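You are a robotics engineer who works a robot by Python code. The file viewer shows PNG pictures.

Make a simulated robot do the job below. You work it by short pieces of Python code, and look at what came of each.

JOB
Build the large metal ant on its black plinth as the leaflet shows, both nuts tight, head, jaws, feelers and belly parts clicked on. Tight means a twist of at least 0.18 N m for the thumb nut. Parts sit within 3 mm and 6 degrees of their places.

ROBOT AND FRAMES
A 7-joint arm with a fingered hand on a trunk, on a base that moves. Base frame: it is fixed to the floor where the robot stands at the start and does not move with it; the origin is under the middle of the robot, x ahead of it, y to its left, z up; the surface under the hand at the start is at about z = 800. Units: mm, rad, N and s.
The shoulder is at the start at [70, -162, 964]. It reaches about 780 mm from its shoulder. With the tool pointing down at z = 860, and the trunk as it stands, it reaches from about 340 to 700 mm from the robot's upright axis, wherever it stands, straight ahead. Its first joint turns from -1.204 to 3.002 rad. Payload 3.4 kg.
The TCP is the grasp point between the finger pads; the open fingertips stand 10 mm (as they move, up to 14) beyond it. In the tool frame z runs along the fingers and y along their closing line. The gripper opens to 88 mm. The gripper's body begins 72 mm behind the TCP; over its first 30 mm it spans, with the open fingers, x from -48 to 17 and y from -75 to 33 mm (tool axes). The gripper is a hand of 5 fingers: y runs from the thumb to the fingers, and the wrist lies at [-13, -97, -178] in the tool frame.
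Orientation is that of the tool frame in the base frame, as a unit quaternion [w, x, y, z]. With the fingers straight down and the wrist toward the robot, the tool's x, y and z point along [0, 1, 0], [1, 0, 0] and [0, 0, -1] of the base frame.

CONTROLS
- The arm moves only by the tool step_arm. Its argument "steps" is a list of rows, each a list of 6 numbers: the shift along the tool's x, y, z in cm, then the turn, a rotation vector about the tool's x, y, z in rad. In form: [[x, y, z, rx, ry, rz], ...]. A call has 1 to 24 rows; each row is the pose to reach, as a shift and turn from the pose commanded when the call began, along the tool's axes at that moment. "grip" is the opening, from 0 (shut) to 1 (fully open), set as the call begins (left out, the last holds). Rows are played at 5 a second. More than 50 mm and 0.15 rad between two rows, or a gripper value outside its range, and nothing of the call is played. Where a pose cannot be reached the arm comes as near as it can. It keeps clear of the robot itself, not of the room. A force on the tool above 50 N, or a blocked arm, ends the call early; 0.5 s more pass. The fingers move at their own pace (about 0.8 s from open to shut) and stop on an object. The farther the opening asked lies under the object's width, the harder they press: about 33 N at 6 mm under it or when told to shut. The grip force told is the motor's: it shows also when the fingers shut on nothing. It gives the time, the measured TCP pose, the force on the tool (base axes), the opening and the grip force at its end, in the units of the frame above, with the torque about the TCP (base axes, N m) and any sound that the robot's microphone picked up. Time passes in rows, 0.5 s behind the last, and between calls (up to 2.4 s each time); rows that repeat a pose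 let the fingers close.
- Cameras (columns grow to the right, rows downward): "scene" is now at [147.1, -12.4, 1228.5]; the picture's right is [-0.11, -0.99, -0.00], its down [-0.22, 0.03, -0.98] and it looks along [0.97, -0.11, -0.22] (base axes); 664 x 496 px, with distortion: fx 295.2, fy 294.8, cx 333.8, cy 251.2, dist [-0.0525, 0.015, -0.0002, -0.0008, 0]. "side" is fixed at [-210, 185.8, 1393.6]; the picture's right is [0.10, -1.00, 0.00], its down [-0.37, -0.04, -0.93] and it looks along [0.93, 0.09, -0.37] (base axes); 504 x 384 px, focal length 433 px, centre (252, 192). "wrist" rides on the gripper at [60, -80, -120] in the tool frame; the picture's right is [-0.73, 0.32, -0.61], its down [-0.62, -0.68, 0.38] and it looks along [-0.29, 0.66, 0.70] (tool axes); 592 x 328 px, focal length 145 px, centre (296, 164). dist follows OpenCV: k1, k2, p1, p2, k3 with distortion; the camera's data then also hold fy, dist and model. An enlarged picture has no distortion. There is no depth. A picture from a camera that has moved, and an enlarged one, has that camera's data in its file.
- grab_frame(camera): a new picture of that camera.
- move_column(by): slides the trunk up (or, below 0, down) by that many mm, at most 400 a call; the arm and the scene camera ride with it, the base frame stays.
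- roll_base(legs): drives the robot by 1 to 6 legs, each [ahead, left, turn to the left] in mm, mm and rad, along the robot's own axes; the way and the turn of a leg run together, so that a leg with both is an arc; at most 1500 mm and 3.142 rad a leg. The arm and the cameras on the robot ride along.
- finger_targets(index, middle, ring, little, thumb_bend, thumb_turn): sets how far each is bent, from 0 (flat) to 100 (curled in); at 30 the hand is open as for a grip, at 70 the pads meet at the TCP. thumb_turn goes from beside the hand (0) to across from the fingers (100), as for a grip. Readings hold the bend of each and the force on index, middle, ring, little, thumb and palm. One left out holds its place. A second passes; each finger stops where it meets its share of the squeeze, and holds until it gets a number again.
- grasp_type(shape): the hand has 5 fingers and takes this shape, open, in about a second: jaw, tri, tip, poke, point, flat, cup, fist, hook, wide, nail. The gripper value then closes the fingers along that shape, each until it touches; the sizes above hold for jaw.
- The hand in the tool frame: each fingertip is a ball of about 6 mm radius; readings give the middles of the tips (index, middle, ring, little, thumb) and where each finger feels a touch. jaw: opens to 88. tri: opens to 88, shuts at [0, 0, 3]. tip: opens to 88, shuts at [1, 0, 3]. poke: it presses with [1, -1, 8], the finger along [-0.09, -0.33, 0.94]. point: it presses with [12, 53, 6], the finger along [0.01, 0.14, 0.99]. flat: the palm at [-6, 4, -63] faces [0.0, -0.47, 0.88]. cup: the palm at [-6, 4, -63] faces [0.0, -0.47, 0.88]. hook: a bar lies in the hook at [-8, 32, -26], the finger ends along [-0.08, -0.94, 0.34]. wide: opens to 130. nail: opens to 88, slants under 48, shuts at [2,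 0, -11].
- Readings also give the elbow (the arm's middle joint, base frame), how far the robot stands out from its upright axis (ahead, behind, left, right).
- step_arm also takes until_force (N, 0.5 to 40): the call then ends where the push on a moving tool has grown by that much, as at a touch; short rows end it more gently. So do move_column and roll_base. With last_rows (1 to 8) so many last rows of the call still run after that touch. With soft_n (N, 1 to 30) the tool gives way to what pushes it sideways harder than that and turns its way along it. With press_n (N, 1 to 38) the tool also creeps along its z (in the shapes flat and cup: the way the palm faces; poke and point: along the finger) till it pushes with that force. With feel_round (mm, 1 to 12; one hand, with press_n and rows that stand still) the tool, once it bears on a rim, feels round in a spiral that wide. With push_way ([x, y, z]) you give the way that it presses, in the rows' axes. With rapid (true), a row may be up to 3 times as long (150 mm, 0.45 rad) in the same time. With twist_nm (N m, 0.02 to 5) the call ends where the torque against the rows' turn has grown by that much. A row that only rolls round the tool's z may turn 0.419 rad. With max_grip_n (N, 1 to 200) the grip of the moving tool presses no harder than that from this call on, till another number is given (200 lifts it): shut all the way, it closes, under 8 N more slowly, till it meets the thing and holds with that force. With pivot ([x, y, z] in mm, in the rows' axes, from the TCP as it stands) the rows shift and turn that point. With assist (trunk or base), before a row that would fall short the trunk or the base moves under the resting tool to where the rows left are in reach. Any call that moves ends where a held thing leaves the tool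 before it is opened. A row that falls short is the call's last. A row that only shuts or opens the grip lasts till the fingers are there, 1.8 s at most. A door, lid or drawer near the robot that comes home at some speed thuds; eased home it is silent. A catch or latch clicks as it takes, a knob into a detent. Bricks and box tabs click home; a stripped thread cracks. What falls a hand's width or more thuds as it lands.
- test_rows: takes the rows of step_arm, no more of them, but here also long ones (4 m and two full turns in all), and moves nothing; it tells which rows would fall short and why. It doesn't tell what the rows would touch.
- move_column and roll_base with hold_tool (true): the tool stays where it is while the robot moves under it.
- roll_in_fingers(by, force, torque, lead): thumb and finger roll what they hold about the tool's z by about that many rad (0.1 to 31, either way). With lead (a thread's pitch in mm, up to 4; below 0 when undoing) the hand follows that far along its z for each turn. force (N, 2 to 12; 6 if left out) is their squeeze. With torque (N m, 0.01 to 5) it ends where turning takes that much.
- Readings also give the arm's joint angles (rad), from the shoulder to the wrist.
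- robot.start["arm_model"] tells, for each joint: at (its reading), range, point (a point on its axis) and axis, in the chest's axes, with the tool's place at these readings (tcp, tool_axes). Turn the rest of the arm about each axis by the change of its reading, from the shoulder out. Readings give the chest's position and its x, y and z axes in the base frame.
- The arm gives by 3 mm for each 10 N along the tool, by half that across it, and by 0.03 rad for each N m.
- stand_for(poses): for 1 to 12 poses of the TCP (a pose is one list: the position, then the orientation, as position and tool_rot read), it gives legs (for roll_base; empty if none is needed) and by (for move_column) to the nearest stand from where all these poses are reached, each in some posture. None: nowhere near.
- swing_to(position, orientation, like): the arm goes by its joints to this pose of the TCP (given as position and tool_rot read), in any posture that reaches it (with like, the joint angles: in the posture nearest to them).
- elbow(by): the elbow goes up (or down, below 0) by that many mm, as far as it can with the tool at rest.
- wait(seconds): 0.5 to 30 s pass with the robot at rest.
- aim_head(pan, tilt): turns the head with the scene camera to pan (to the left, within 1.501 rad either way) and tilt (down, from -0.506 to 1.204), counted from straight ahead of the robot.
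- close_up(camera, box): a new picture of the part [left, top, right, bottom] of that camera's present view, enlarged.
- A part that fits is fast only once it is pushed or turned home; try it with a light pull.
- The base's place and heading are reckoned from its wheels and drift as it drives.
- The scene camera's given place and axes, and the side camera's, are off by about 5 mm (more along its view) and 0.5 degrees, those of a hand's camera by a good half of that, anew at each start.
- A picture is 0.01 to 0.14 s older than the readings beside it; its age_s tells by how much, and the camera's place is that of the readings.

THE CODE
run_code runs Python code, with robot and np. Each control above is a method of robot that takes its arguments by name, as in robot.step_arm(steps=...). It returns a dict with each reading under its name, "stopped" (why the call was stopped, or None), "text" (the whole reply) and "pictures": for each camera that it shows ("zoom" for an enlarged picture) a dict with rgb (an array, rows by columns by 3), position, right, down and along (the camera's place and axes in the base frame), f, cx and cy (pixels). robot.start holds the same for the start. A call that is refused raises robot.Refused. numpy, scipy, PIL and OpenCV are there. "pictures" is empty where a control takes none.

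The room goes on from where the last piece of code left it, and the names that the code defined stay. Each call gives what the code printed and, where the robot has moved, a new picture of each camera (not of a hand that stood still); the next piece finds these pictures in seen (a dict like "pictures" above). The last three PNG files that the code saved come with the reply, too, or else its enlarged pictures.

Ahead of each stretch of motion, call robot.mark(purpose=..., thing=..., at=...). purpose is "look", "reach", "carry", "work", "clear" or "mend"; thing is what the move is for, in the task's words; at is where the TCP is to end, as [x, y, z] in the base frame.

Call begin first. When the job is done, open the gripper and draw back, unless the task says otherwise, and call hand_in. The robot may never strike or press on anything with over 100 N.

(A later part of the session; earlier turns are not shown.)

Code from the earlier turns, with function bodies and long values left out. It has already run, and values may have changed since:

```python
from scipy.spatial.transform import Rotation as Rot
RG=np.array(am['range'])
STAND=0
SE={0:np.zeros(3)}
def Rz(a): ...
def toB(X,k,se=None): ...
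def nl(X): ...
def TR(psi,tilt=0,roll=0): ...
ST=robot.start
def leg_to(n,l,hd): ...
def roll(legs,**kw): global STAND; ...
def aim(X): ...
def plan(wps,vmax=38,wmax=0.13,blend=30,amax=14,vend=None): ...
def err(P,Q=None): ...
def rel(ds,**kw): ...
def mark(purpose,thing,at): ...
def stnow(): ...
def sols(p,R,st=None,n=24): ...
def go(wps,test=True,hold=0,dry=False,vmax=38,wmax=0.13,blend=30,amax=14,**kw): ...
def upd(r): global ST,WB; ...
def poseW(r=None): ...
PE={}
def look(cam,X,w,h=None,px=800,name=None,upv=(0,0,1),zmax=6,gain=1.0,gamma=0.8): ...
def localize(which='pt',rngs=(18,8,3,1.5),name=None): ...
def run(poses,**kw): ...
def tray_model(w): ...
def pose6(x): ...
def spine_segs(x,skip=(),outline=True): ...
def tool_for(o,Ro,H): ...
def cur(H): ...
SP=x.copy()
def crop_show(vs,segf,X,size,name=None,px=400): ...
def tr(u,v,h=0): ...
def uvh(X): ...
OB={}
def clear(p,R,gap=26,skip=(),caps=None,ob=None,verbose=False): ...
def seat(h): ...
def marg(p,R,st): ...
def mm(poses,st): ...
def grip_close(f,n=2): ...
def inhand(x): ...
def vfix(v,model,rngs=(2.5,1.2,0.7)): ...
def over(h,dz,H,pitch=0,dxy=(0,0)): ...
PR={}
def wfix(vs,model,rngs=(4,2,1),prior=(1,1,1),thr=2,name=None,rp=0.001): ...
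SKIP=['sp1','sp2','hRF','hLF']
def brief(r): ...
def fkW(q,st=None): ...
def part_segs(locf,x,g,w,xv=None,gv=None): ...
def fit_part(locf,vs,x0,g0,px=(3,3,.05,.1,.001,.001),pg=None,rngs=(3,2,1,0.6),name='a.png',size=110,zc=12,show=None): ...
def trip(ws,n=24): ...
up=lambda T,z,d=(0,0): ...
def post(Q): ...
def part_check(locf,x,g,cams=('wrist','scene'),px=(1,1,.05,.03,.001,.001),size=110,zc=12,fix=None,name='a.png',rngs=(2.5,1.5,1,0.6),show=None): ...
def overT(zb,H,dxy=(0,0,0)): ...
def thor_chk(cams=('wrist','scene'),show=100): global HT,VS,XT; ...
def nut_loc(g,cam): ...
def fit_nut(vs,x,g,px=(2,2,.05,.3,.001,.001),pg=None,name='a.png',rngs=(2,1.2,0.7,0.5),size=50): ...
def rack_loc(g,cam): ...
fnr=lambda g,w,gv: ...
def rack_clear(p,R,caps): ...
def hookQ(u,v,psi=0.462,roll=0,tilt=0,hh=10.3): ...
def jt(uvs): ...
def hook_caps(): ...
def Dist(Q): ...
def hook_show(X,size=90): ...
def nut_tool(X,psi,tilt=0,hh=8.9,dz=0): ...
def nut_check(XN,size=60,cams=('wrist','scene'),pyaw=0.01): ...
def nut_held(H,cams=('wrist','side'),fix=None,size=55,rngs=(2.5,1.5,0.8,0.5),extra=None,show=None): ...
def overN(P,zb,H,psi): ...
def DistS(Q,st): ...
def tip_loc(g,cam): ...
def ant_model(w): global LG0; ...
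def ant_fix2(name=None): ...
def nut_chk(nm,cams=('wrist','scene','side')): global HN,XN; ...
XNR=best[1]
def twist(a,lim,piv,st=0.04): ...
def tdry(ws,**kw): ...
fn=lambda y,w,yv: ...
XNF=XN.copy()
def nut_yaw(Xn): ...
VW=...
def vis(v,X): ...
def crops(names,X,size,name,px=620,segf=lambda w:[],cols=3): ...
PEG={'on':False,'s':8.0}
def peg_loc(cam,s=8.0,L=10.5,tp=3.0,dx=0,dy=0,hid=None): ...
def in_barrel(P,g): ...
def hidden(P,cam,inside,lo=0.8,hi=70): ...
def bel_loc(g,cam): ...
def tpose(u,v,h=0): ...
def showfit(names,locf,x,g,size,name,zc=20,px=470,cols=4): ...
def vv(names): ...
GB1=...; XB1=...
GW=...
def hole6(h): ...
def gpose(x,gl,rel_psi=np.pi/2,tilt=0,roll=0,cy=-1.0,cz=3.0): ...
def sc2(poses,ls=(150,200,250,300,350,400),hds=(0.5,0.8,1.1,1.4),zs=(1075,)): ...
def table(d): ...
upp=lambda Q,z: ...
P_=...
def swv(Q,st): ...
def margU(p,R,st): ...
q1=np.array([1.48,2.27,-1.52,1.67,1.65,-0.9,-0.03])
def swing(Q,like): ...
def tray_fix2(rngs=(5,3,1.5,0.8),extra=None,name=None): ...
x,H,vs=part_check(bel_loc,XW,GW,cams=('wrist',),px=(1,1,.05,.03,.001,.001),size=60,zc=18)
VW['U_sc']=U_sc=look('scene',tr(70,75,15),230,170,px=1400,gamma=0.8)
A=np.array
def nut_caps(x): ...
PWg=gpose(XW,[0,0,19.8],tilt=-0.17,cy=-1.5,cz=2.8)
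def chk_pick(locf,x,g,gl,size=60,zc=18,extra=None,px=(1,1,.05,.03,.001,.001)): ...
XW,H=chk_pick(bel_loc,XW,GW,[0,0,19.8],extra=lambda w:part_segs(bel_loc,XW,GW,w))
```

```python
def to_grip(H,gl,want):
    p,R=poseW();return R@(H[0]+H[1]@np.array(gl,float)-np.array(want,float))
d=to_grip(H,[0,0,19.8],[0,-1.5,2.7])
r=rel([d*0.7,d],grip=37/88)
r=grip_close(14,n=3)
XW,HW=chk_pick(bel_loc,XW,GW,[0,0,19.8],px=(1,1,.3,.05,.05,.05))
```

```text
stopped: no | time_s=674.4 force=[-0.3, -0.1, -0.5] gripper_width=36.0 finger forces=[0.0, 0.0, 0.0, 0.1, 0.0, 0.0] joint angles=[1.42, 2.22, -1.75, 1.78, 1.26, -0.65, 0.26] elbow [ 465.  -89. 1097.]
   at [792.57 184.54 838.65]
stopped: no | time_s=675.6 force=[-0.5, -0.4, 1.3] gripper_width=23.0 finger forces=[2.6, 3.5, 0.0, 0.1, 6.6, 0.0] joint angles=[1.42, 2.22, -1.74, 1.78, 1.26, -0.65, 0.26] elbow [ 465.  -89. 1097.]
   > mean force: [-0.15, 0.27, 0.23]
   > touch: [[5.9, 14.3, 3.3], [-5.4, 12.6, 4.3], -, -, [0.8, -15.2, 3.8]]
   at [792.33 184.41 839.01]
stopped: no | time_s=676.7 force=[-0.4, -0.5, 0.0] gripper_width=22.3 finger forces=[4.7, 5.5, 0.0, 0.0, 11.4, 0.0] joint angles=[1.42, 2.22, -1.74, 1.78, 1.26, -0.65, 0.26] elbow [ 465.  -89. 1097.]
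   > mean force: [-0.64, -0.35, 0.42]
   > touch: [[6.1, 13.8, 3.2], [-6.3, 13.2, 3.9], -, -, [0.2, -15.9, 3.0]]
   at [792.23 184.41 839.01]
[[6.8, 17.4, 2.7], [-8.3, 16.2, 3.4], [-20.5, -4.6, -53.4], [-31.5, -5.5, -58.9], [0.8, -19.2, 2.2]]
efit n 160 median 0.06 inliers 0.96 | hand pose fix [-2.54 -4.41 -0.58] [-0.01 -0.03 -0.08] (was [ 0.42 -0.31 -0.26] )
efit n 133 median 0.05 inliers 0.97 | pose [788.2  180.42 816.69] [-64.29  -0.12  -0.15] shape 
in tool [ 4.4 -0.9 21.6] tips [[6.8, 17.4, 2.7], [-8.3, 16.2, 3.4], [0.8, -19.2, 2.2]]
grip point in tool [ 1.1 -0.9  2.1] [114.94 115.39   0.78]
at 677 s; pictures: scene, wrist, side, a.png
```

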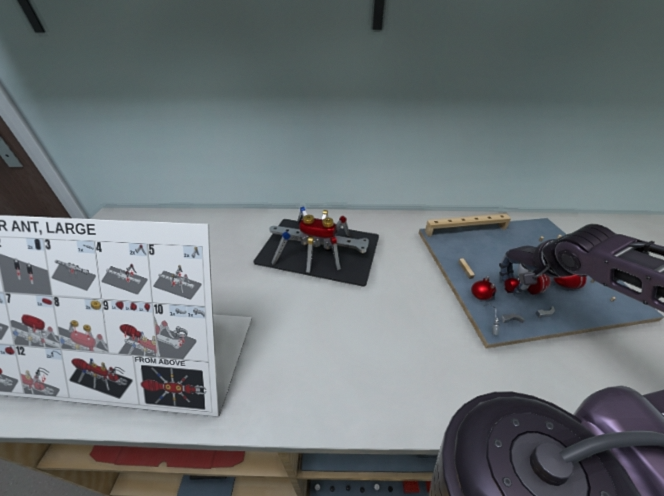

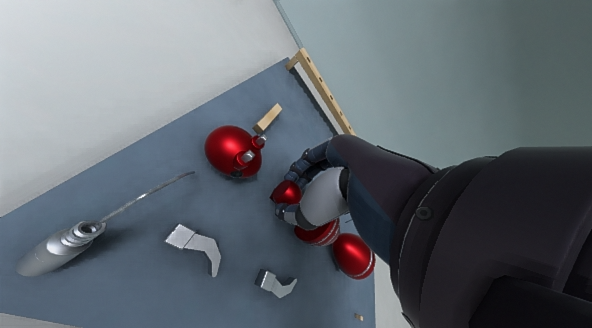

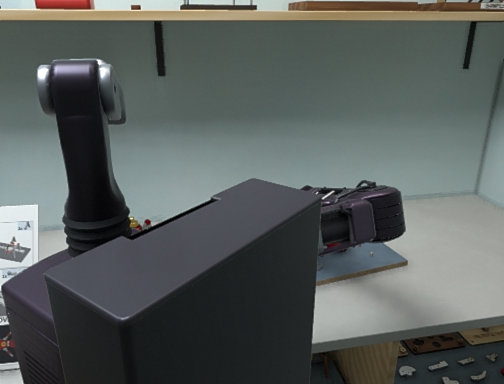

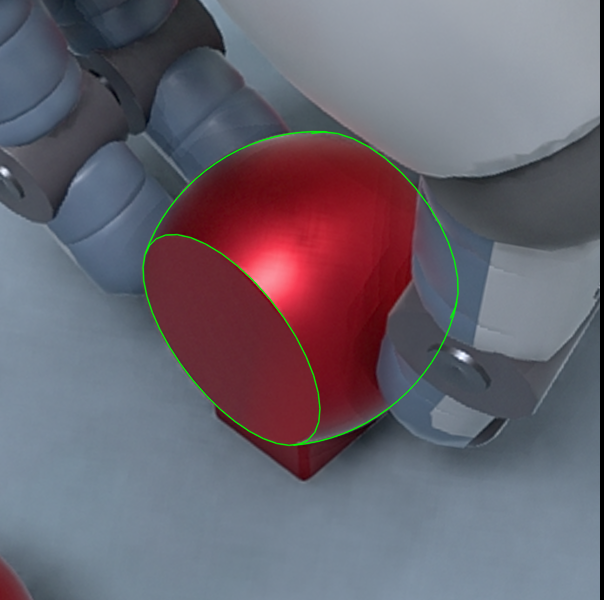

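```python
PEG['on']=True
p,R=poseW();Qh=over('hb3',19,HW,dxy=(-2.5,0));mark('carry','waist (belly part)',over('hb3',0,HW)[0])
ws=[(p+[0,0,22],R),(p+[0,10,75],R),(np.array([800,430,945.]),TR(0.3,-0.1,-0.15)),(Qh[0]+[0,-5,62],Qh[1]),(Qh[0]+[0,0,30],Qh[1]),Qh]
print(tdry(ws,blend=18))
ps=plan(ws,38,0.13,18,14);print([np.round(P-p).tolist() for P,_ in ps[:5]],[np.round(P-Qh[0]).tolist() for P,_ in ps[-8:]])
```

```text
(19, 'every row is in reach')
[[0.0, -0.0, 11.0], [0.0, 3.0, 36.0], [0.0, 13.0, 71.0], [2.0, 49.0, 80.0], [3.0, 85.0, 85.0]] [[-2.0, -163.0, 59.0], [-2.0, -126.0, 60.0], [-1.0, -89.0, 60.0], [-1.0, -52.0, 61.0], [-0.0, -15.0, 60.0], [-0.0, -1.0, 30.0], [-0.0, -0.0, 8.0], [-0.0, -0.0, -0.0]]
at 677 s; pictures: scene, wrist, side
```

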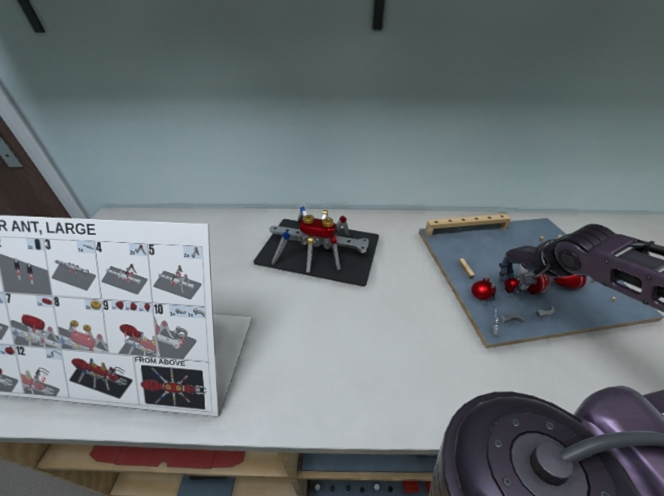

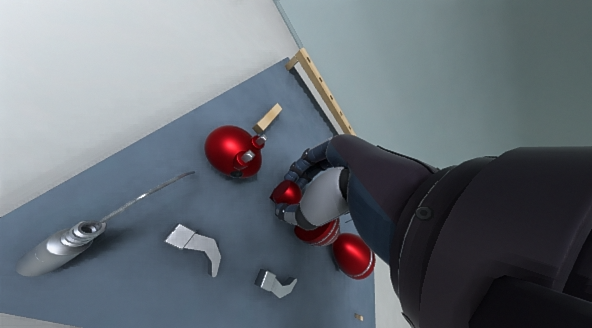

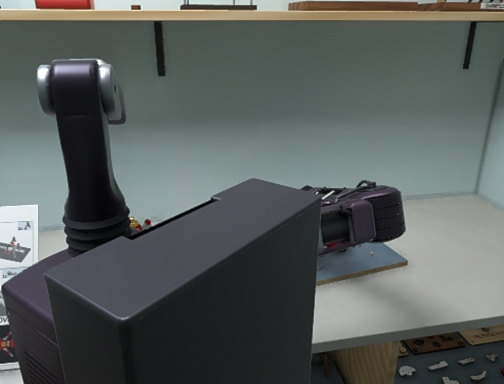

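```python
def drift():
    k=tuple(np.round(ST['position'],0))+(STAND,);return Rz(SE[STAND][2])@(PE[k]*[1,1,0])
dr=drift();print(dr)
ws=[(p+[0,0,24],R),(p+[0,10,75],R),(np.array([800,430,945.]),TR(0.3,-0.1,-0.15)),(Qh[0]+dr+[0,-2,62],Qh[1]),(Qh[0]+dr+[0,0,30],Qh[1]),(Qh[0]+dr,Qh[1])]
r=go(ws,blend=18,amax=11)
FOOT=[7.0,7.5]
def waist_loc(g,cam):
    sg,m=bel_loc(g,cam);h,ht=FOOT;C=np.array([[1,1],[-1,1],[-1,-1],[1,-1]],float)*h;N=np.array([[0,1],[-1,0],[0,-1],[1,0]],float);fv=[(n@cam[:2])>h for n in N];o=[];mk=[]
    for i in range(4):
        o+=[([*C[i],0.3],[*C[i],4.5]),([*(C[i]*.9+C[(i+1)%4]*.1),0],[*(C[i]*.1+C[(i+1)%4]*.9),0])];mk+=[fv[i]!=fv[i-1],fv[i]]
    o=np.array(o,float);gs=np.array(g[:6],float)+[.25,-.25,0,-.3,-.3,0];mk=np.array(mk)&~hidden(o.mean(1),cam,lambda Q:in_barrel(Q,gs))
    m=m.copy();m[-12:]&=~hidden(sg[-12:].mean(1),cam,lambda Q:(np.abs(Q[:,:2]).max(1)<h)&(Q[:,2]>0)&(Q[:,2]<8))
    return np.vstack([sg,o]),np.concatenate([m,mk])
ant_fix2()
x0=cur(HW);X=x0[:3]+[0,0,5];vs=[look('wrist',X,90,90,px=900,gamma=0.7),look('scene',X,170,120,px=1100,gamma=0.7)];print(vfix(vs[1],ant_model))
crop_show(vs,lambda w:part_segs(waist_loc,x0,GW,w)+spine_segs(SP,skip=SKIP),X,75,'a.png',px=900)
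print(x0[:3]-seat('hb3')[:3],np.degrees(x0[3:]-seat('hb3')[3:]))
```

```text
[-2.41 -4.48  0.  ]
stopped: no | time_s=681.9 force=[-0.5, 0.5, 0.4] gripper_width=21.2 finger forces=[6.9, 6.3, 0.1, 0.1, 12.3, 0.0] joint angles=[-1.16, 2.56, 0.76, 1.01, 1.49, -1.25, 1.31] elbow [ 699.  272. 1161.]
   > touch: [[5.5, 14.2, 2.9], [-7.3, 13.4, 4.4], -, -, [0.2, -13.7, 2.8]]
   > out of reach, approached as far as the arm can: row 18 (row 18: joint 1, 2 at its end (1 is at the shoulder); short by 28.0 mm and 0.0 rad)
   at [801.99 687.95 933.77] off [ 0.95  4.26 45.62] deg [ 0.06 -0.14  0.42]
efit n 983 median 0.17 inliers 0.85 | hand pose fix [ 0.47 -1.98  0.25] [-0.07  0.1   0.31] (was [ 0.55 -0.08 -0.43] )
[-0.17 -0.1 ]
[-1.6   0.36 65.3 ] [ 0.74 -0.01  0.04]
at 682 s; pictures: scene, wrist, side, a.png
```

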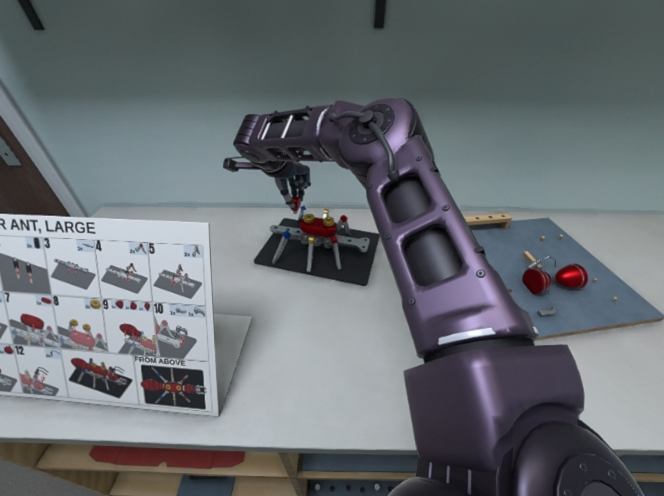

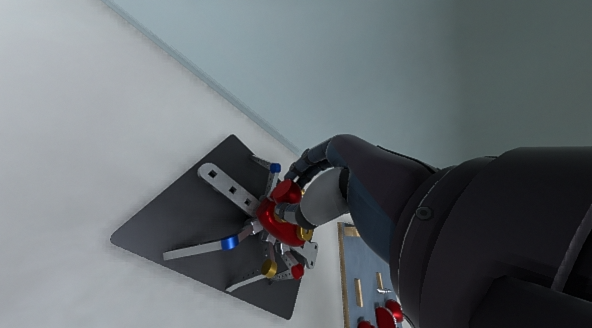

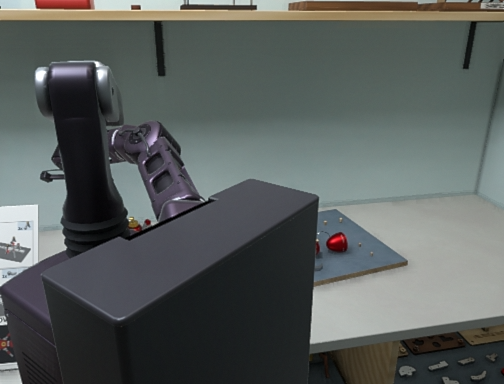

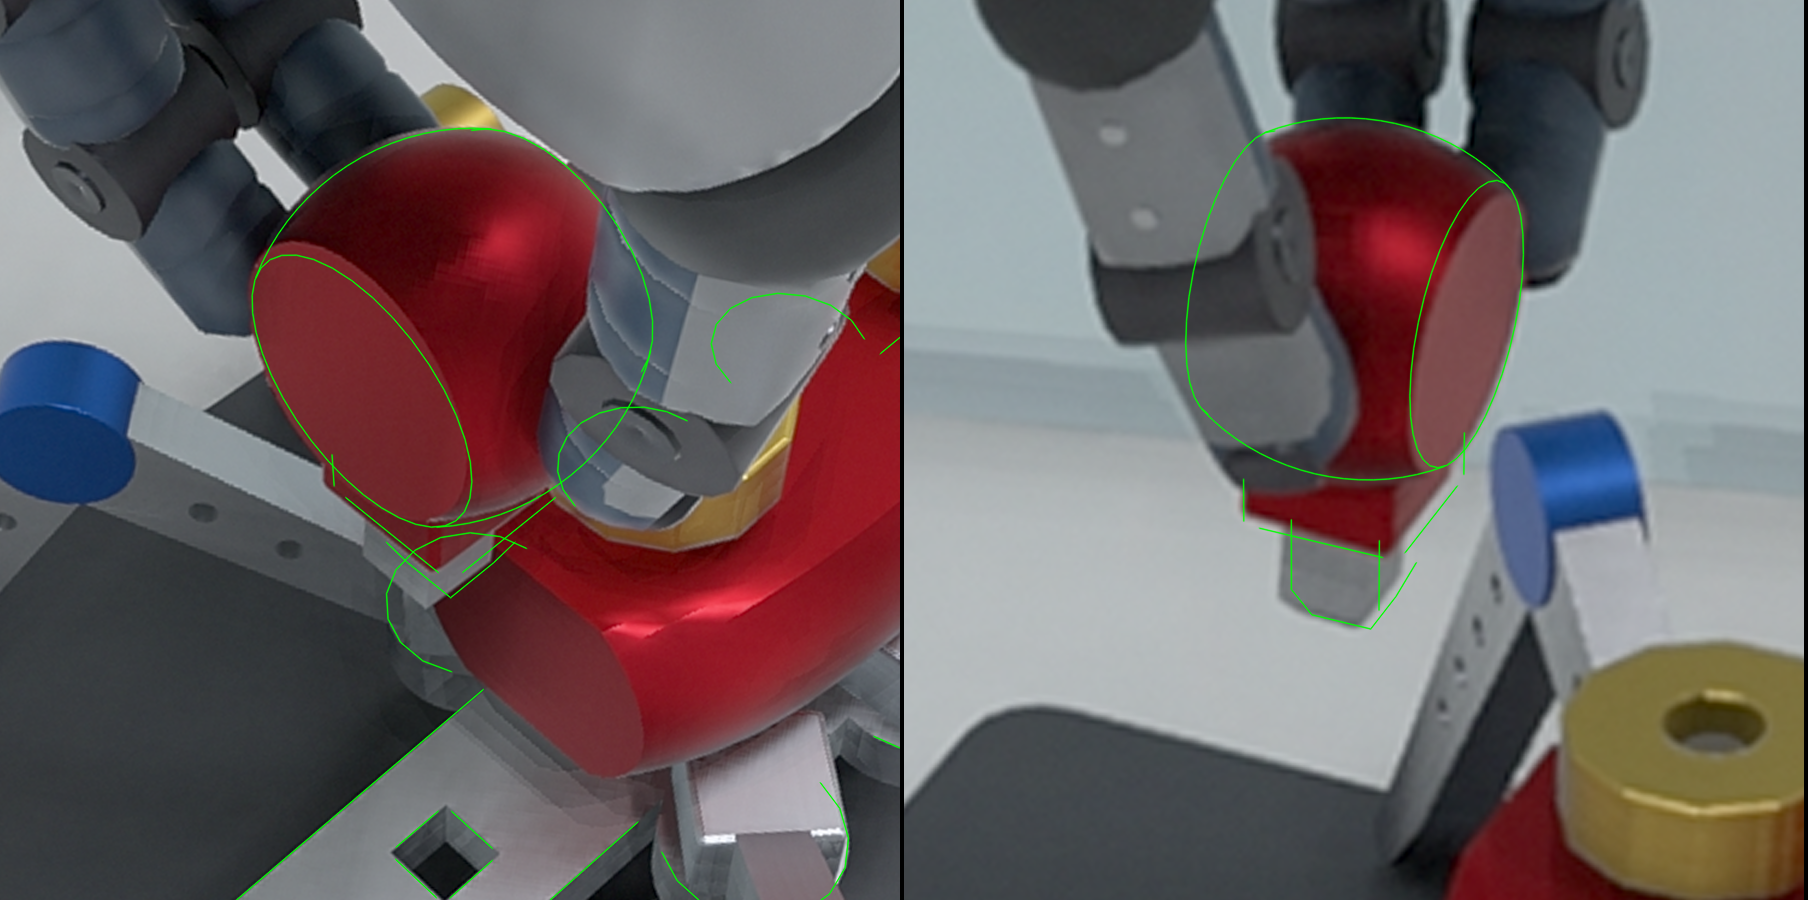

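```python
s0=stnow();Qs=[over('hb3',z,HW) for z in (65,20,0,-3)]
for dz in (0,-40,-70,-100,-130,-160):
    st=(s0[0],s0[1],s0[2],s0[3]+dz);print(dz,[margU(*Q,st) for Q in Qs],[round(float(mm([Q],st)),2) for Q in Qs])
swv(Qs[0],s0)
q0=np.array(ST['joint angles']);b=marg(*over('hb3',65,HW),s0);q1=b[2];print(q1)
for f in np.linspace(0,1,9):
    P,R_,pts=fkW(q0*(1-f)+q1*f);print(round(f,1),P.round(),'lean',round(float(np.degrees(np.arccos(-R_[2,2])))),'elbow',nl(pts[3]).round(),'wrist',nl(pts[5]).round())
```

```text
0 [-1, -1, -1, -1] [0.17, 0.18, 0.19, 0.19]
-40 [np.float64(0.01), -1, -1, -1] [0.13, 0.17, 0.17, 0.17]
-70 [np.float64(0.01), np.float64(0.0), -1, -1] [0.09, 0.14, 0.16, 0.17]
-100 [-1, np.float64(0.02), np.float64(0.01), np.float64(0.01)] [0.05, 0.11, 0.13, 0.14]
-130 [-1, -1, np.float64(0.01), np.float64(0.01)] [0.01, 0.07, 0.09, 0.1]
-160 [-1, -1, -1, -1] [-1.0, 0.03, 0.05, 0.06]
   m 0.05 [ 1.36 -0.11  0.9   0.99 -1.3  -1.36  0.19] [ 631.  429. 1027.] 529
   m 0.14 [ 1.42 -0.15  1.07  0.99 -1.45 -1.28  0.17] [ 625.  437. 1043.] 529
   m 0.22 [ 1.49 -0.18  1.23  0.99 -1.6  -1.19  0.16] [ 621.  444. 1060.] 529
   m 0.20 [ 1.57 -0.2   1.41  0.99 -1.75 -1.1   0.17] [ 617.  447. 1079.] 529
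   m 0.19 [ 1.65 -0.21  1.58  0.99 -1.91 -1.01  0.2 ] [ 616.  447. 1098.] 529
   m 0.20 [ 1.72 -0.2   1.75  0.99 -2.09 -0.93  0.24] [ 615.  445. 1117.] 529
   m 0.22 [ 1.8  -0.18  1.92  0.99 -2.28 -0.86  0.31] [ 617.  439. 1135.] 529
   m 0.00 [ 1.83  0.67 -2.    0.99  1.22 -1.41  1.26] [ 714.  258. 1130.] 529
   m 0.25 [ 1.87 -0.15  2.09  0.99 -2.49 -0.8   0.4 ] [ 620.  431. 1152.] 529
   m 0.09 [ 1.91  0.63 -2.2   0.99  1.36 -1.33  1.29] [ 709.  264. 1147.] 529
   m 0.15 [ 1.93 -0.11  2.26  0.99 -2.72 -0.75  0.51] [ 624.  421. 1167.] 529
   m 0.17 [ 1.98  0.58 -2.4   0.99  1.51 -1.24  1.3 ] [ 703.  273. 1163.] 529
[ 1.98  0.58 -2.4   0.99  1.51 -1.24  1.3 ]
0.0 [801. 687. 937.] lean 10 elbow [ 703.  272. 1164.] wrist [ 874.  465. 1114.]
0.1 [ 916.  494. 1038.] lean 10 elbow [ 685.  164. 1213.] wrist [ 920.  280. 1199.]
0.2 [ 938.  304. 1023.] lean 5 elbow [ 653.   66. 1200.] wrist [ 913.  102. 1193.]
0.4 [907. 209. 912.] lean 8 elbow [ 632.    7. 1139.] wrist [ 892.   -1. 1102.]
0.5 [859. 241. 781.] lean 22 elbow [ 638.    3. 1063.] wrist [888.   7. 982.]
0.6 [814. 361. 704.] lean 32 elbow [ 667.   52. 1011.] wrist [901. 110. 906.]
0.8 [785. 503. 708.] lean 33 elbow [ 703.  131. 1011.] wrist [912. 254. 910.]
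0.9 [782. 619. 786.] lean 22 elbow [ 721.  213. 1067.] wrist [905. 382. 987.]
1.0 [804. 686. 935.] lean 10 elbow [ 703.  273. 1163.] wrist [ 877.  462. 1112.]
at 682 s; pictures: none, as the robot has not moved
```

```python
print(RG)
def mU(poses,st): return min(margU(*Q,st) for Q in poses)
def scU(poses,ls,hds,zs): return {(246,l,h,z):mU(poses,(246,l,h,z)) for l in ls for h in hds for z in zs}
LS=(250,290,330,370,410)
print('hb3 elbow up',LS);table(scU([Qs[0],Qs[2]],LS,(0.9,1.1,1.3,1.5,1.7),(1000,1075)))
print('hb3 good',LS);table(sc2([Qs[0],Qs[2]],LS,(0.5,0.7,0.9,1.1,1.3,1.5),(1075,1130)))
```

```text
[[-1.15  2.97]
 [-0.4   2.57]
 [-2.57  2.57]
 [ 0.03  2.51]
 [-2.86  2.86]
 [-1.41  1.41]
 [-3.    3.  ]]
hb3 elbow up (250, 290, 330, 370, 410)
  z 1000 hd 0.9 -1.00 -1.00 -1.00  0.02  0.11
  z 1000 hd 1.1 -1.00  0.06  0.13  0.18  0.24
  z 1000 hd 1.3  0.15  0.21  0.25  0.28  0.33
  z 1000 hd 1.5  0.27  0.28  0.32  0.35  0.24
  z 1000 hd 1.7  0.33  0.34  0.21  0.16  0.13
  z 1075 hd 0.9 -1.00 -1.00 -1.00 -1.00  0.02
  z 1075 hd 1.1 -1.00 -1.00  0.07  0.16  0.24
  z 1075 hd 1.3  0.09  0.19  0.31  0.39  0.41
  z 1075 hd 1.5  0.33  0.38  0.41  0.44  0.38
  z 1075 hd 1.7  0.42  0.44  0.34  0.29  0.26
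hb3 good (250, 290, 330, 370, 410)
  z 1075 hd 0.5 -1.00 -1.00 -1.00 -1.00  0.09
  z 1075 hd 0.7 -1.00 -1.00  0.12  0.25  0.23
  z 1075 hd 0.9 -0.03  0.16  0.19  0.16  0.20
  z 1075 hd 1.1  0.15  0.13  0.13  0.11  0.06
  z 1075 hd 1.3  0.07  0.04  0.04 -1.00 -1.00
  z 1075 hd 1.5 -1.00 -1.00 -1.00  0.31  0.42
  z 1130 hd 0.5 -1.00 -1.00 -1.00 -1.00 -0.01
  z 1130 hd 0.7 -1.00 -1.00  0.02  0.26  0.29
  z 1130 hd 0.9 -1.00  0.21  0.26  0.21  0.26
  z 1130 hd 1.1  0.17  0.19  0.16  0.18  0.13
  z 1130 hd 1.3  0.14  0.11  0.12  0.06  0.02
  z 1130 hd 1.5  0.04 -1.00 -1.00  0.28  0.44
at 682 s; pictures: none, as the robot has not moved
```

```python
def margV(p,R,st,full=False):
    s=[x for x in sols(p,R,st,48) if x[1][5]<0 and x[1][1]>1.6 and x[2][2]>950]
    if not s: return -1
    sc_=lambda x:min(x[0],(571-x[3])/50);b=max(s,key=sc_);return (round(sc_(b),2),np.round(b[1],2).tolist(),round(b[3])) if full else round(float(sc_(b)),2)
def scV(poses,ls,hds,zs): return {(246,l,h,z):min(margV(*Q,(246,l,h,z)) for Q in poses) for l in ls for h in hds for z in zs}
LS=(200,240,280,320);HS=(1.1,1.25,1.4,1.55)
P_['hb2']=gpose(seat('hb2'),[-3,0,22]);P_['hb3']=Qs[2];P_['head']=gpose(tpose(50,115),[0,0,15])
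for k in ('B1','B2','head','hb3','hb2','hb1','hH'):
    print(k,LS);table(scV([P_[k],upp(P_[k],50)],LS,HS,(1075,)))
```

```text
B1 (200, 240, 280, 320)
  z 1075 hd 1.1  0.27  0.32  0.42  0.49
  z 1075 hd 1.25  0.35  0.41  0.44  0.29
  z 1075 hd 1.4  0.40  0.28  0.20  0.16
  z 1075 hd 1.55  0.17  0.12  0.08  0.06
B2 (200, 240, 280, 320)
  z 1075 hd 1.1  0.44  0.52  0.33 -1.00
  z 1075 hd 1.25  0.43  0.31  0.01 -1.00
  z 1075 hd 1.4  0.16  0.19 -1.00 -1.00
  z 1075 hd 1.55  0.06 -1.00 -1.00 -1.00
head (200, 240, 280, 320)
  z 1075 hd 1.1  0.34  0.27  0.23  0.23
  z 1075 hd 1.25  0.13  0.18  0.28  0.35
  z 1075 hd 1.4  0.24  0.31  0.35  0.37
  z 1075 hd 1.55  0.33  0.35  0.20  0.14
hb3 (200, 240, 280, 320)
  z 1075 hd 1.1 -1.00 -1.00 -1.00  0.05
  z 1075 hd 1.25 -1.00  0.01  0.11  0.21
  z 1075 hd 1.4  0.04  0.17  0.29  0.36
  z 1075 hd 1.55  0.21  0.36  0.40  0.45
hb2 (200, 240, 280, 320)
  z 1075 hd 1.1 -1.00 -1.00 -1.00  0.04
  z 1075 hd 1.25 -1.00  0.00  0.11  0.21
  z 1075 hd 1.4  0.04  0.16  0.28  0.43
  z 1075 hd 1.55  0.20  0.37  0.45  0.49
hb1 (200, 240, 280, 320)
  z 1075 hd 1.1 -1.00 -1.00 -1.00 -1.00
  z 1075 hd 1.25 -1.00 -1.00  0.02  0.12
  z 1075 hd 1.4 -1.00  0.05  0.18  0.30
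  z 1075 hd 1.55  0.06  0.22  0.40  0.46
hH (200, 240, 280, 320)
  z 1075 hd 1.1  0.20  0.29  0.38  0.45
  z 1075 hd 1.25  0.38  0.44  0.46  0.50
  z 1075 hd 1.4  0.46  0.44  0.49  0.50
  z 1075 hd 1.55  0.47  0.45  0.44  0.41
at 682 s; pictures: none, as the robot has not moved
```

```python
mark('carry','waist (belly part)',poseW()[0])
r=roll([leg_to(247,255,1.43)],hold_tool=True)
aim([800,520,830]);vs=localize('p',rngs=(10,6,3,1.5),name='b.png');print(poseW()[0],stnow())
ant_fix2()
def held(locf,H,g,cams=('wrist','scene'),size=75,zc=5,px=(2,2,2,.1,.1,.1),rngs=(2,1.2,0.7,0.5),h=None,fix=None,extra=None):
    x0=cur(H);X=x0[:3]+[0,0,zc];vs=[look(cm,X,size*1.2 if cm=='wrist' else size*2.6,size*1.2 if cm=='wrist' else size*1.8,px=900 if cm=='wrist' else 1300,gamma=0.7) for cm in cams]
    print('view fixes',[vfix(v,fix or ant_model).tolist() for v in vs if v['cam']!='wrist'])
    x,_=fit_part(locf,vs,x0,g,px=px,rngs=rngs,name=None);H=inhand(x)
    crop_show(vs,lambda w:part_segs(locf,x,g,w)+(extra(w) if extra else spine_segs(SP,skip=SKIP)),X,size,'a.png',px=min(900,1880//len(vs)))
    if h is not None:
        s_=seat(h) if isinstance(h,str) else h;o,Rs=pose6(s_);ox,Rx=pose6(x)
        print('off seat',np.round(Rs.T@(ox-o),2),'peg tip',np.round(Rs.T@(ox+Rx@[0,0,-10.5]-o),2),'deg about x,y,z',np.round(np.degrees(Rot.from_matrix(Rs.T@Rx).as_rotvec()),1))
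    return x,H,vs
XW,HW,vs=held(waist_loc,HW,GW,h='hb3')
```

```text
stopped: no | time_s=685.9 force=[-0.3, -0.2, 0.1] gripper_width=21.0 finger forces=[6.7, 6.4, 0.1, 0.0, 12.0, 0.0] joint angles=[-0.84, 2.04, 0.53, 1.21, 1.31, -1.35, 1.36] elbow [ 716.  250. 1158.]
   > touch: [[6.3, 14.0, 3.8], [-6.6, 13.1, 4.2], -, -, [0.1, -14.3, 2.3]]
stand 11 [244.46 257.08   0.  ] 1.4126973084025352
efit n 68 median 0.02 inliers 0.88 | stand 11 change [-0.68  4.18] 0.32584041689185544 base [244.23 257.5    0.  ] 1.418384296513369
[803.83 683.22 934.59] (np.float64(244.22772136635746), np.float64(257.49516788886825), np.float64(1.418384296513369), 1073.9)
efit n 959 median 0.16 inliers 0.85 | hand pose fix [ 0.52 -1.17 -0.5 ] [-0.09  0.12  0.35] (was [ 0.34  0.36 -0.71] )
view fixes [[0.03, -0.04]]
efit n 296 median 0.09 inliers 0.96 | pose [803.28 683.44 912.67] [-86.41   4.15  -0.01] shape 
off seat [ 2.93  0.51 65.55] peg tip [ 2.17  0.5  55.07] deg about x,y,z [-0.   4.1  0.8]
at 687 s; pictures: scene, wrist, side, b.png, a.png
```

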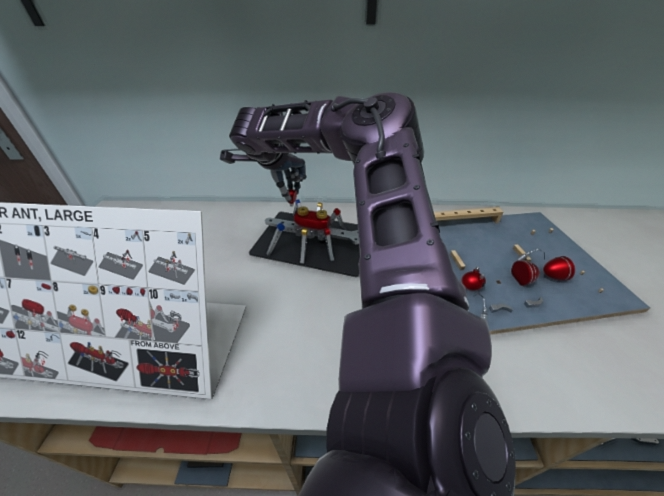

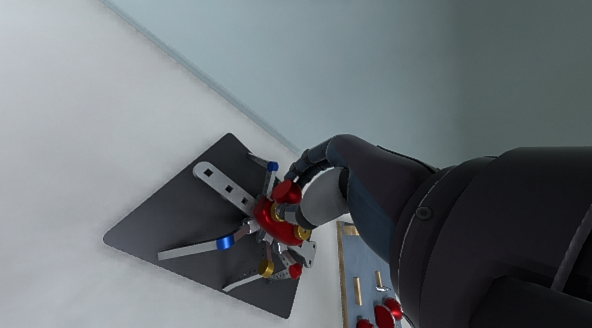

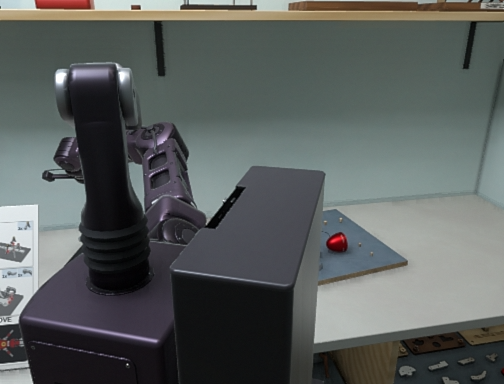

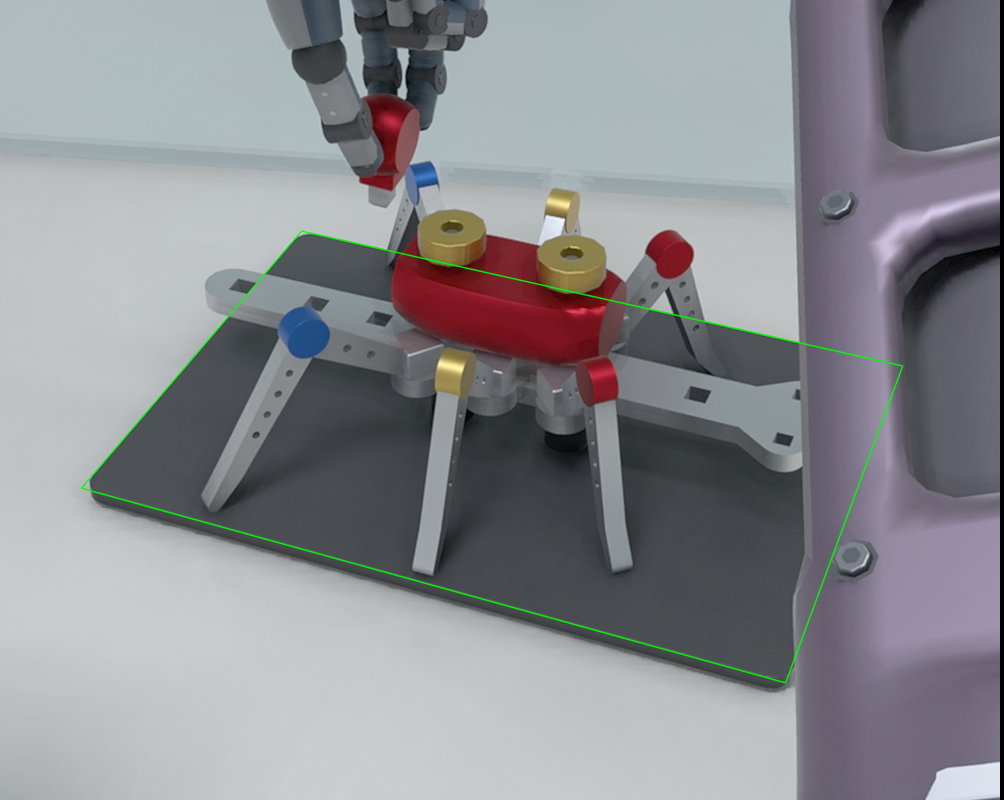

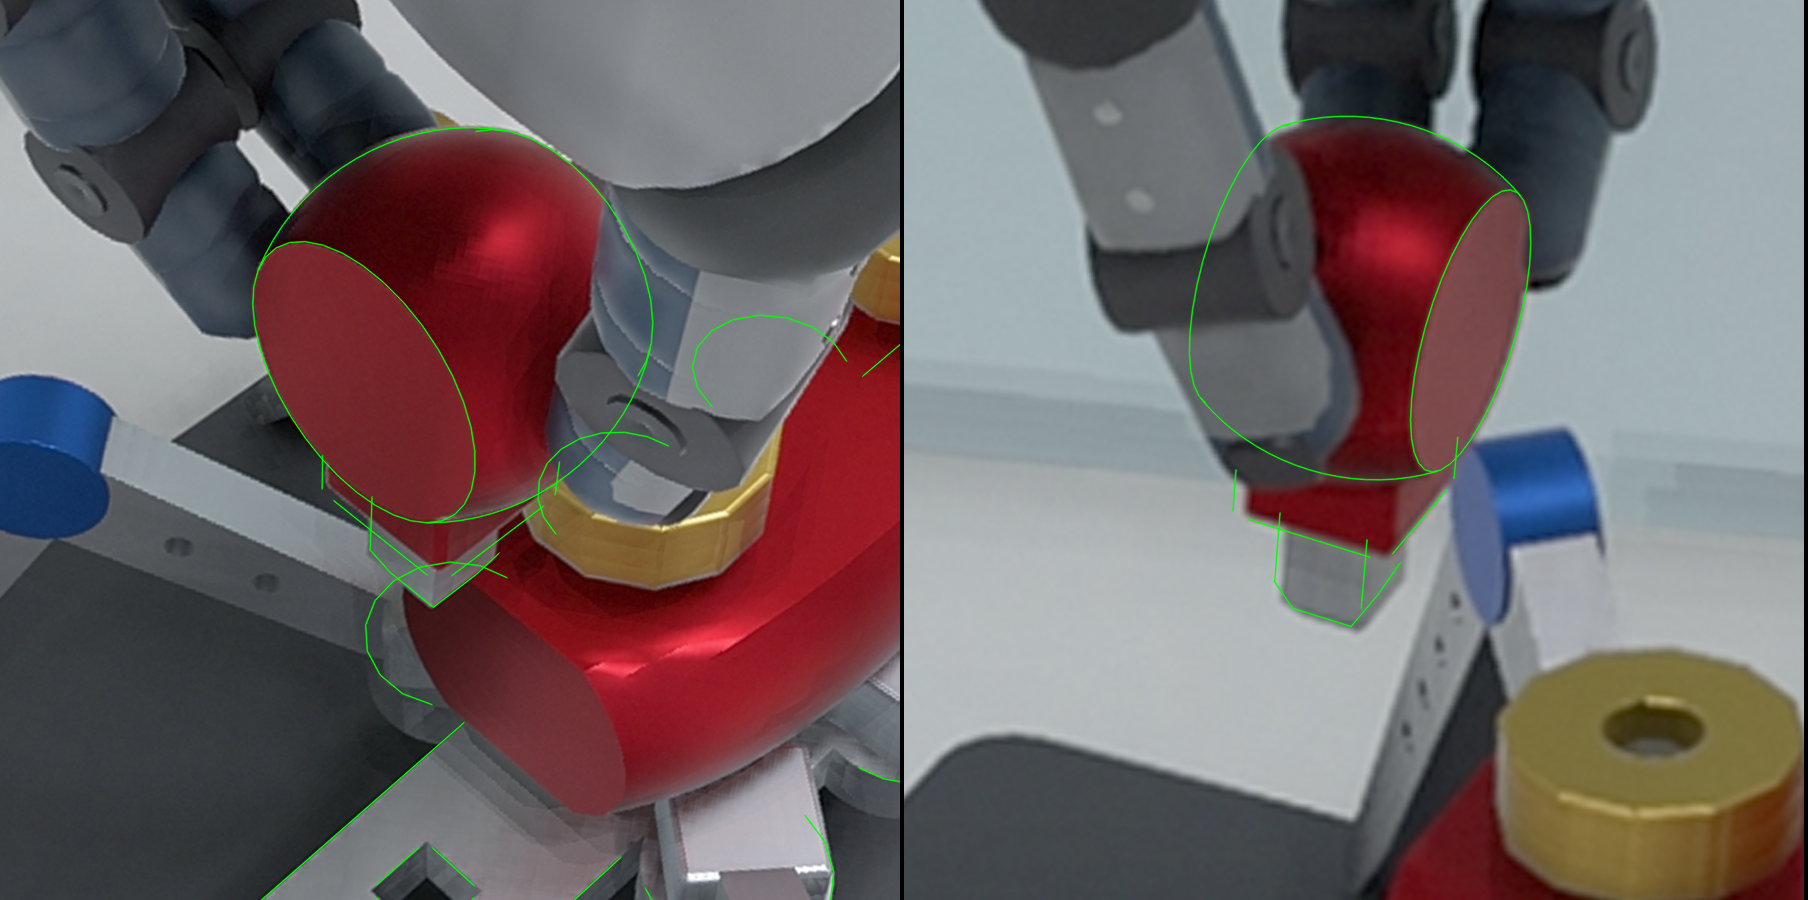

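```python
FOOT[0]=6.5
XW,_=fit_part(waist_loc,vs,XW,GW,px=(1,1,1,.05,.05,.05),rngs=(1,0.7,0.5),name=None);HW=inhand(XW)
ws=[over('hb3',48,HW,dxy=(-3,0)),over('hb3',24,HW,dxy=(-2,0)),over('hb3',13,HW,dxy=(-0.5,0))]
print(trip(ws+[over('hb3',-3,HW)]),[clear(*over('hb3',z,HW),36,skip=('posts',)) for z in (24,13,0)])
r=go(ws,blend=8,vmax=16,amax=8)
ant_fix2();XW,HW,vs=held(waist_loc,HW,GW,h='hb3')
```

```text
efit n 310 median 0.11 inliers 0.96 | pose [803.63 683.28 912.63] [-86.48   3.81   0.9 ] shape 
every row is in reach [[(8.0, 'thorax')], [(2.0, 'thorax')], [(1.0, 'thorax')]]
stopped: no | time_s=689.1 force=[0.2, 0.6, -1.4] gripper_width=21.2 finger forces=[7.6, 6.6, 0.0, 0.0, 13.0, 0.0] joint angles=[-0.97, 2.18, 0.34, 1.13, 1.51, -1.17, 1.4] elbow [ 717.  296. 1156.]
   > touch: [[5.9, 13.6, 2.0], [-7.5, 13.2, 3.7], -, -, [-0.4, -15.4, 3.9]]
   at [803.9  688.28 881.71] off [ 0.61  1.53 -0.63] deg [ 0.27 -0.37 -0.37]
efit n 849 median 0.21 inliers 0.87 | hand pose fix [-1.39 -1.69  0.35] [0.07 0.16 0.45] (was [ 0.39 -0.49 -0.19] )
view fixes [[-0.12, 0.53]]
efit n 279 median 0.15 inliers 0.97 | pose [802.14 687.67 859.28] [-85.87   2.87   0.05] shape 
off seat [-1.35 -0.42 12.16] peg tip [-1.88 -0.43  1.67] deg about x,y,z [0.  2.9 1.3]
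at 689 s; pictures: scene, wrist, side, a.png
```

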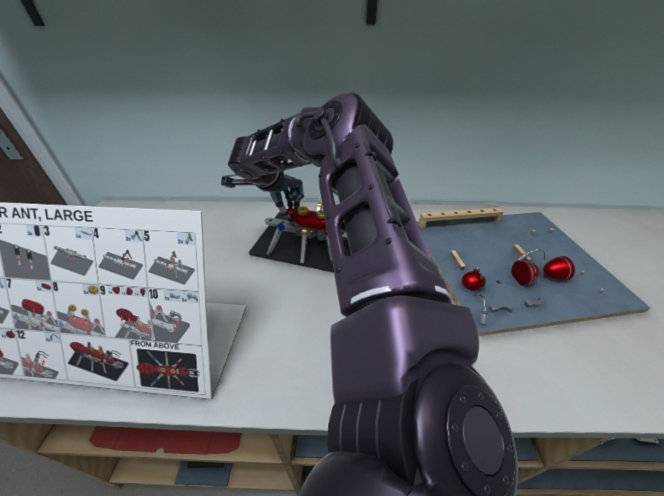

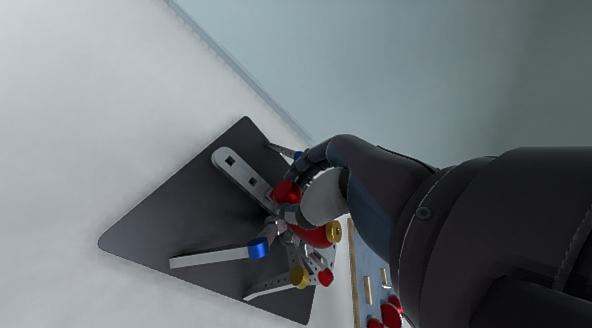

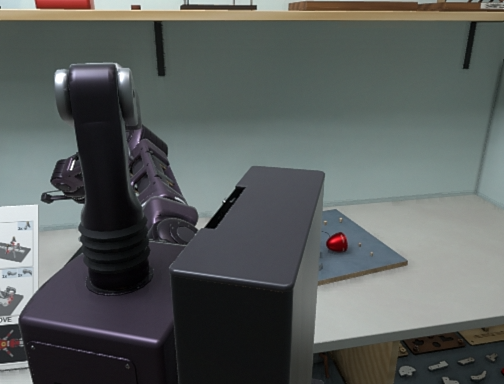

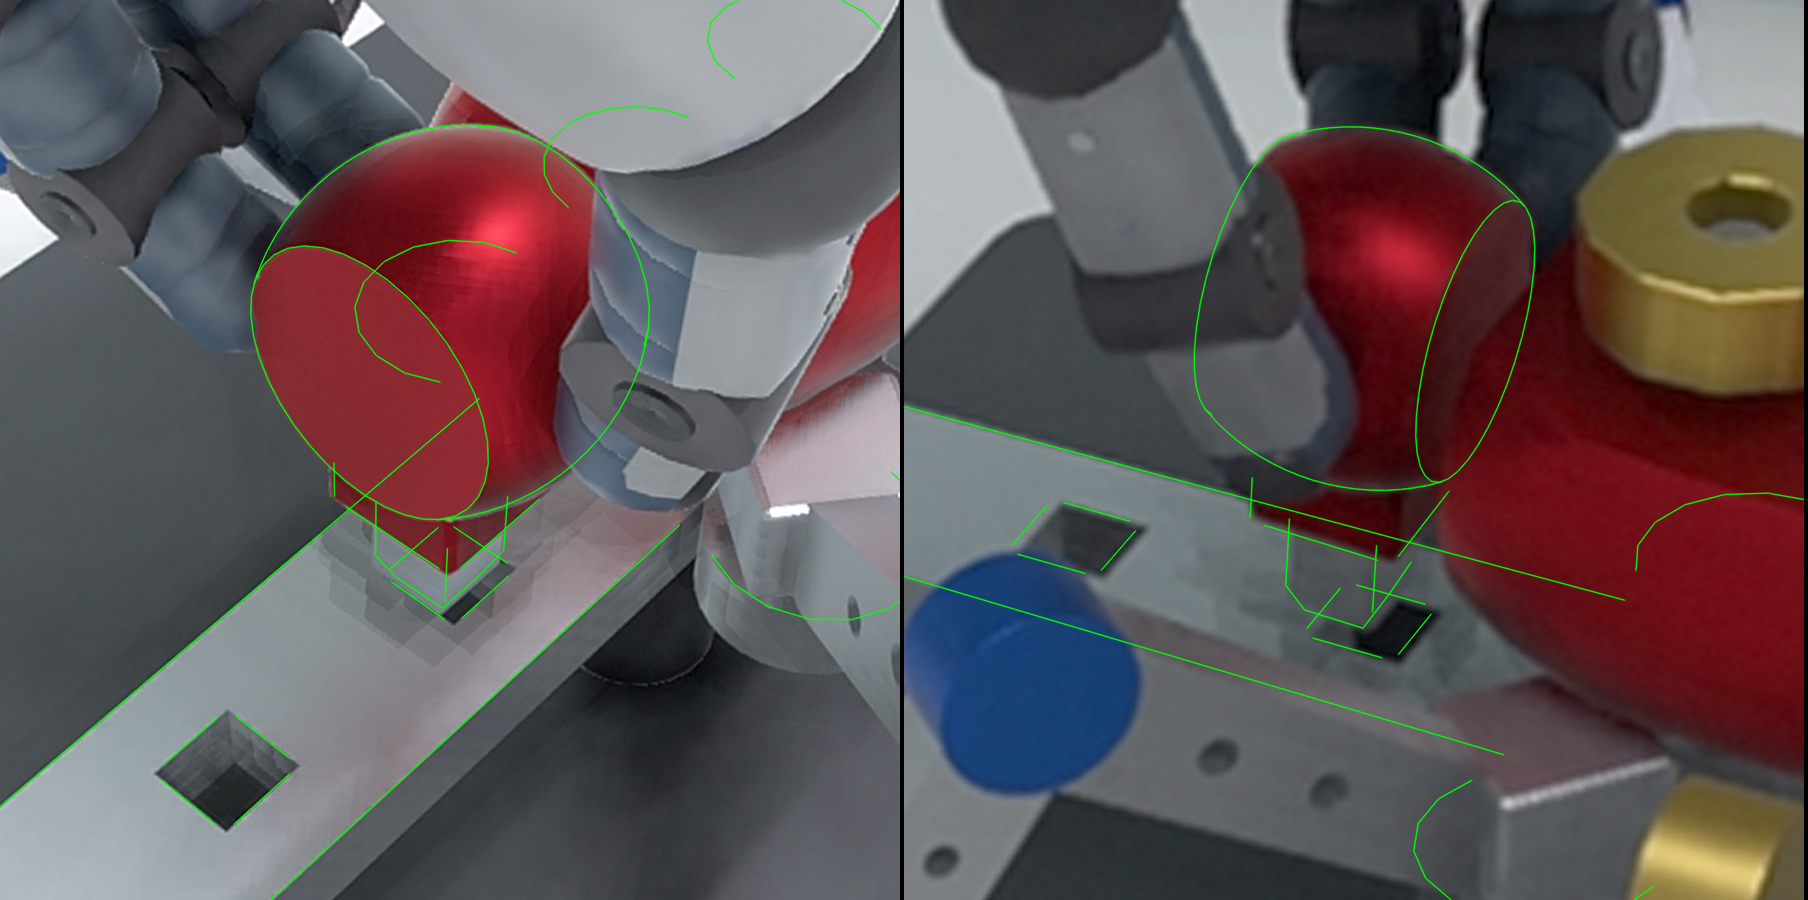

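```python
def tip_over(h,H,dz,dxy=(0,0),keep=0.0,L=10.5):
    """tool pose that puts the peg's tip on the hole's axis; keep = share of the present lean that stays"""
    s_=seat(h) if isinstance(h,str) else h;o,Rs=pose6(s_);Rx=pose6(cur(H))[1];Rn=Rs@Rot.from_rotvec(Rot.from_matrix(Rs.T@Rx).as_rotvec()*keep).as_matrix()
    tip=o+Rs@[dxy[0],dxy[1],dz-L];return tool_for(tip+Rn@[0,0,L],Rn,H)
x2,_=fit_part(waist_loc,vs[:1],XW,GW,px=(1,1,.5,.05,.05,.05),rngs=(0.7,0.5),name=None);print(x2[:3]-XW[:3])
HW=inhand((XW+x2)/2)
mark('work','waist: press home',over('hb3',0,HW)[0])
r=run([tip_over('hb3',HW,12,keep=0.4),tip_over('hb3',HW,11.5,keep=0.3)])
ant_fix2();XW,HW,vs=held(waist_loc,HW,GW,h='hb3',cams=('wrist',),px=(1,1,.5,.05,.05,.05))
```

```text
efit n 180 median 0.07 inliers 0.99 | pose [801.48 688.36 860.38] [-86.68   2.67   0.88] shape 
[-0.66  0.69  1.1 ]
stopped: no | time_s=690.0 force=[-0.2, -1.6, 7.4] gripper_width=17.6 finger forces=[3.6, 3.6, 0.1, 0.0, 9.2, 0.1] joint angles=[-0.98, 2.24, 0.27, 1.08, 1.59, -1.16, 1.36] elbow [ 711.  304. 1161.]
   > touch: [[6.9, 13.0, 5.6], [-3.5, 11.6, 8.2], -, -, [-1.9, -11.8, 4.6]]
   at [803.28 686.66 885.99] off [0.25 0.71 4.94] deg [-0.2 -0.3 -0.5]
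efit n 576 median 0.21 inliers 0.88 | hand pose fix [ 0.43  2.02 -1.9 ] [ 0.17 -0.02 -0.09] (was [ 0.92 -0.38 -0.11] )
view fixes []
efit n 64 median 0.12 inliers 0.94 | pose [800.92 686.93 862.07] [-85.62  -0.36  -1.11] shape 
off seat [-0.67 -1.67 14.95] peg tip [-0.6  -1.88  4.45] deg about x,y,z [-1.1 -0.4  1.6]
at 691 s; pictures: scene, wrist, side, a.png
```

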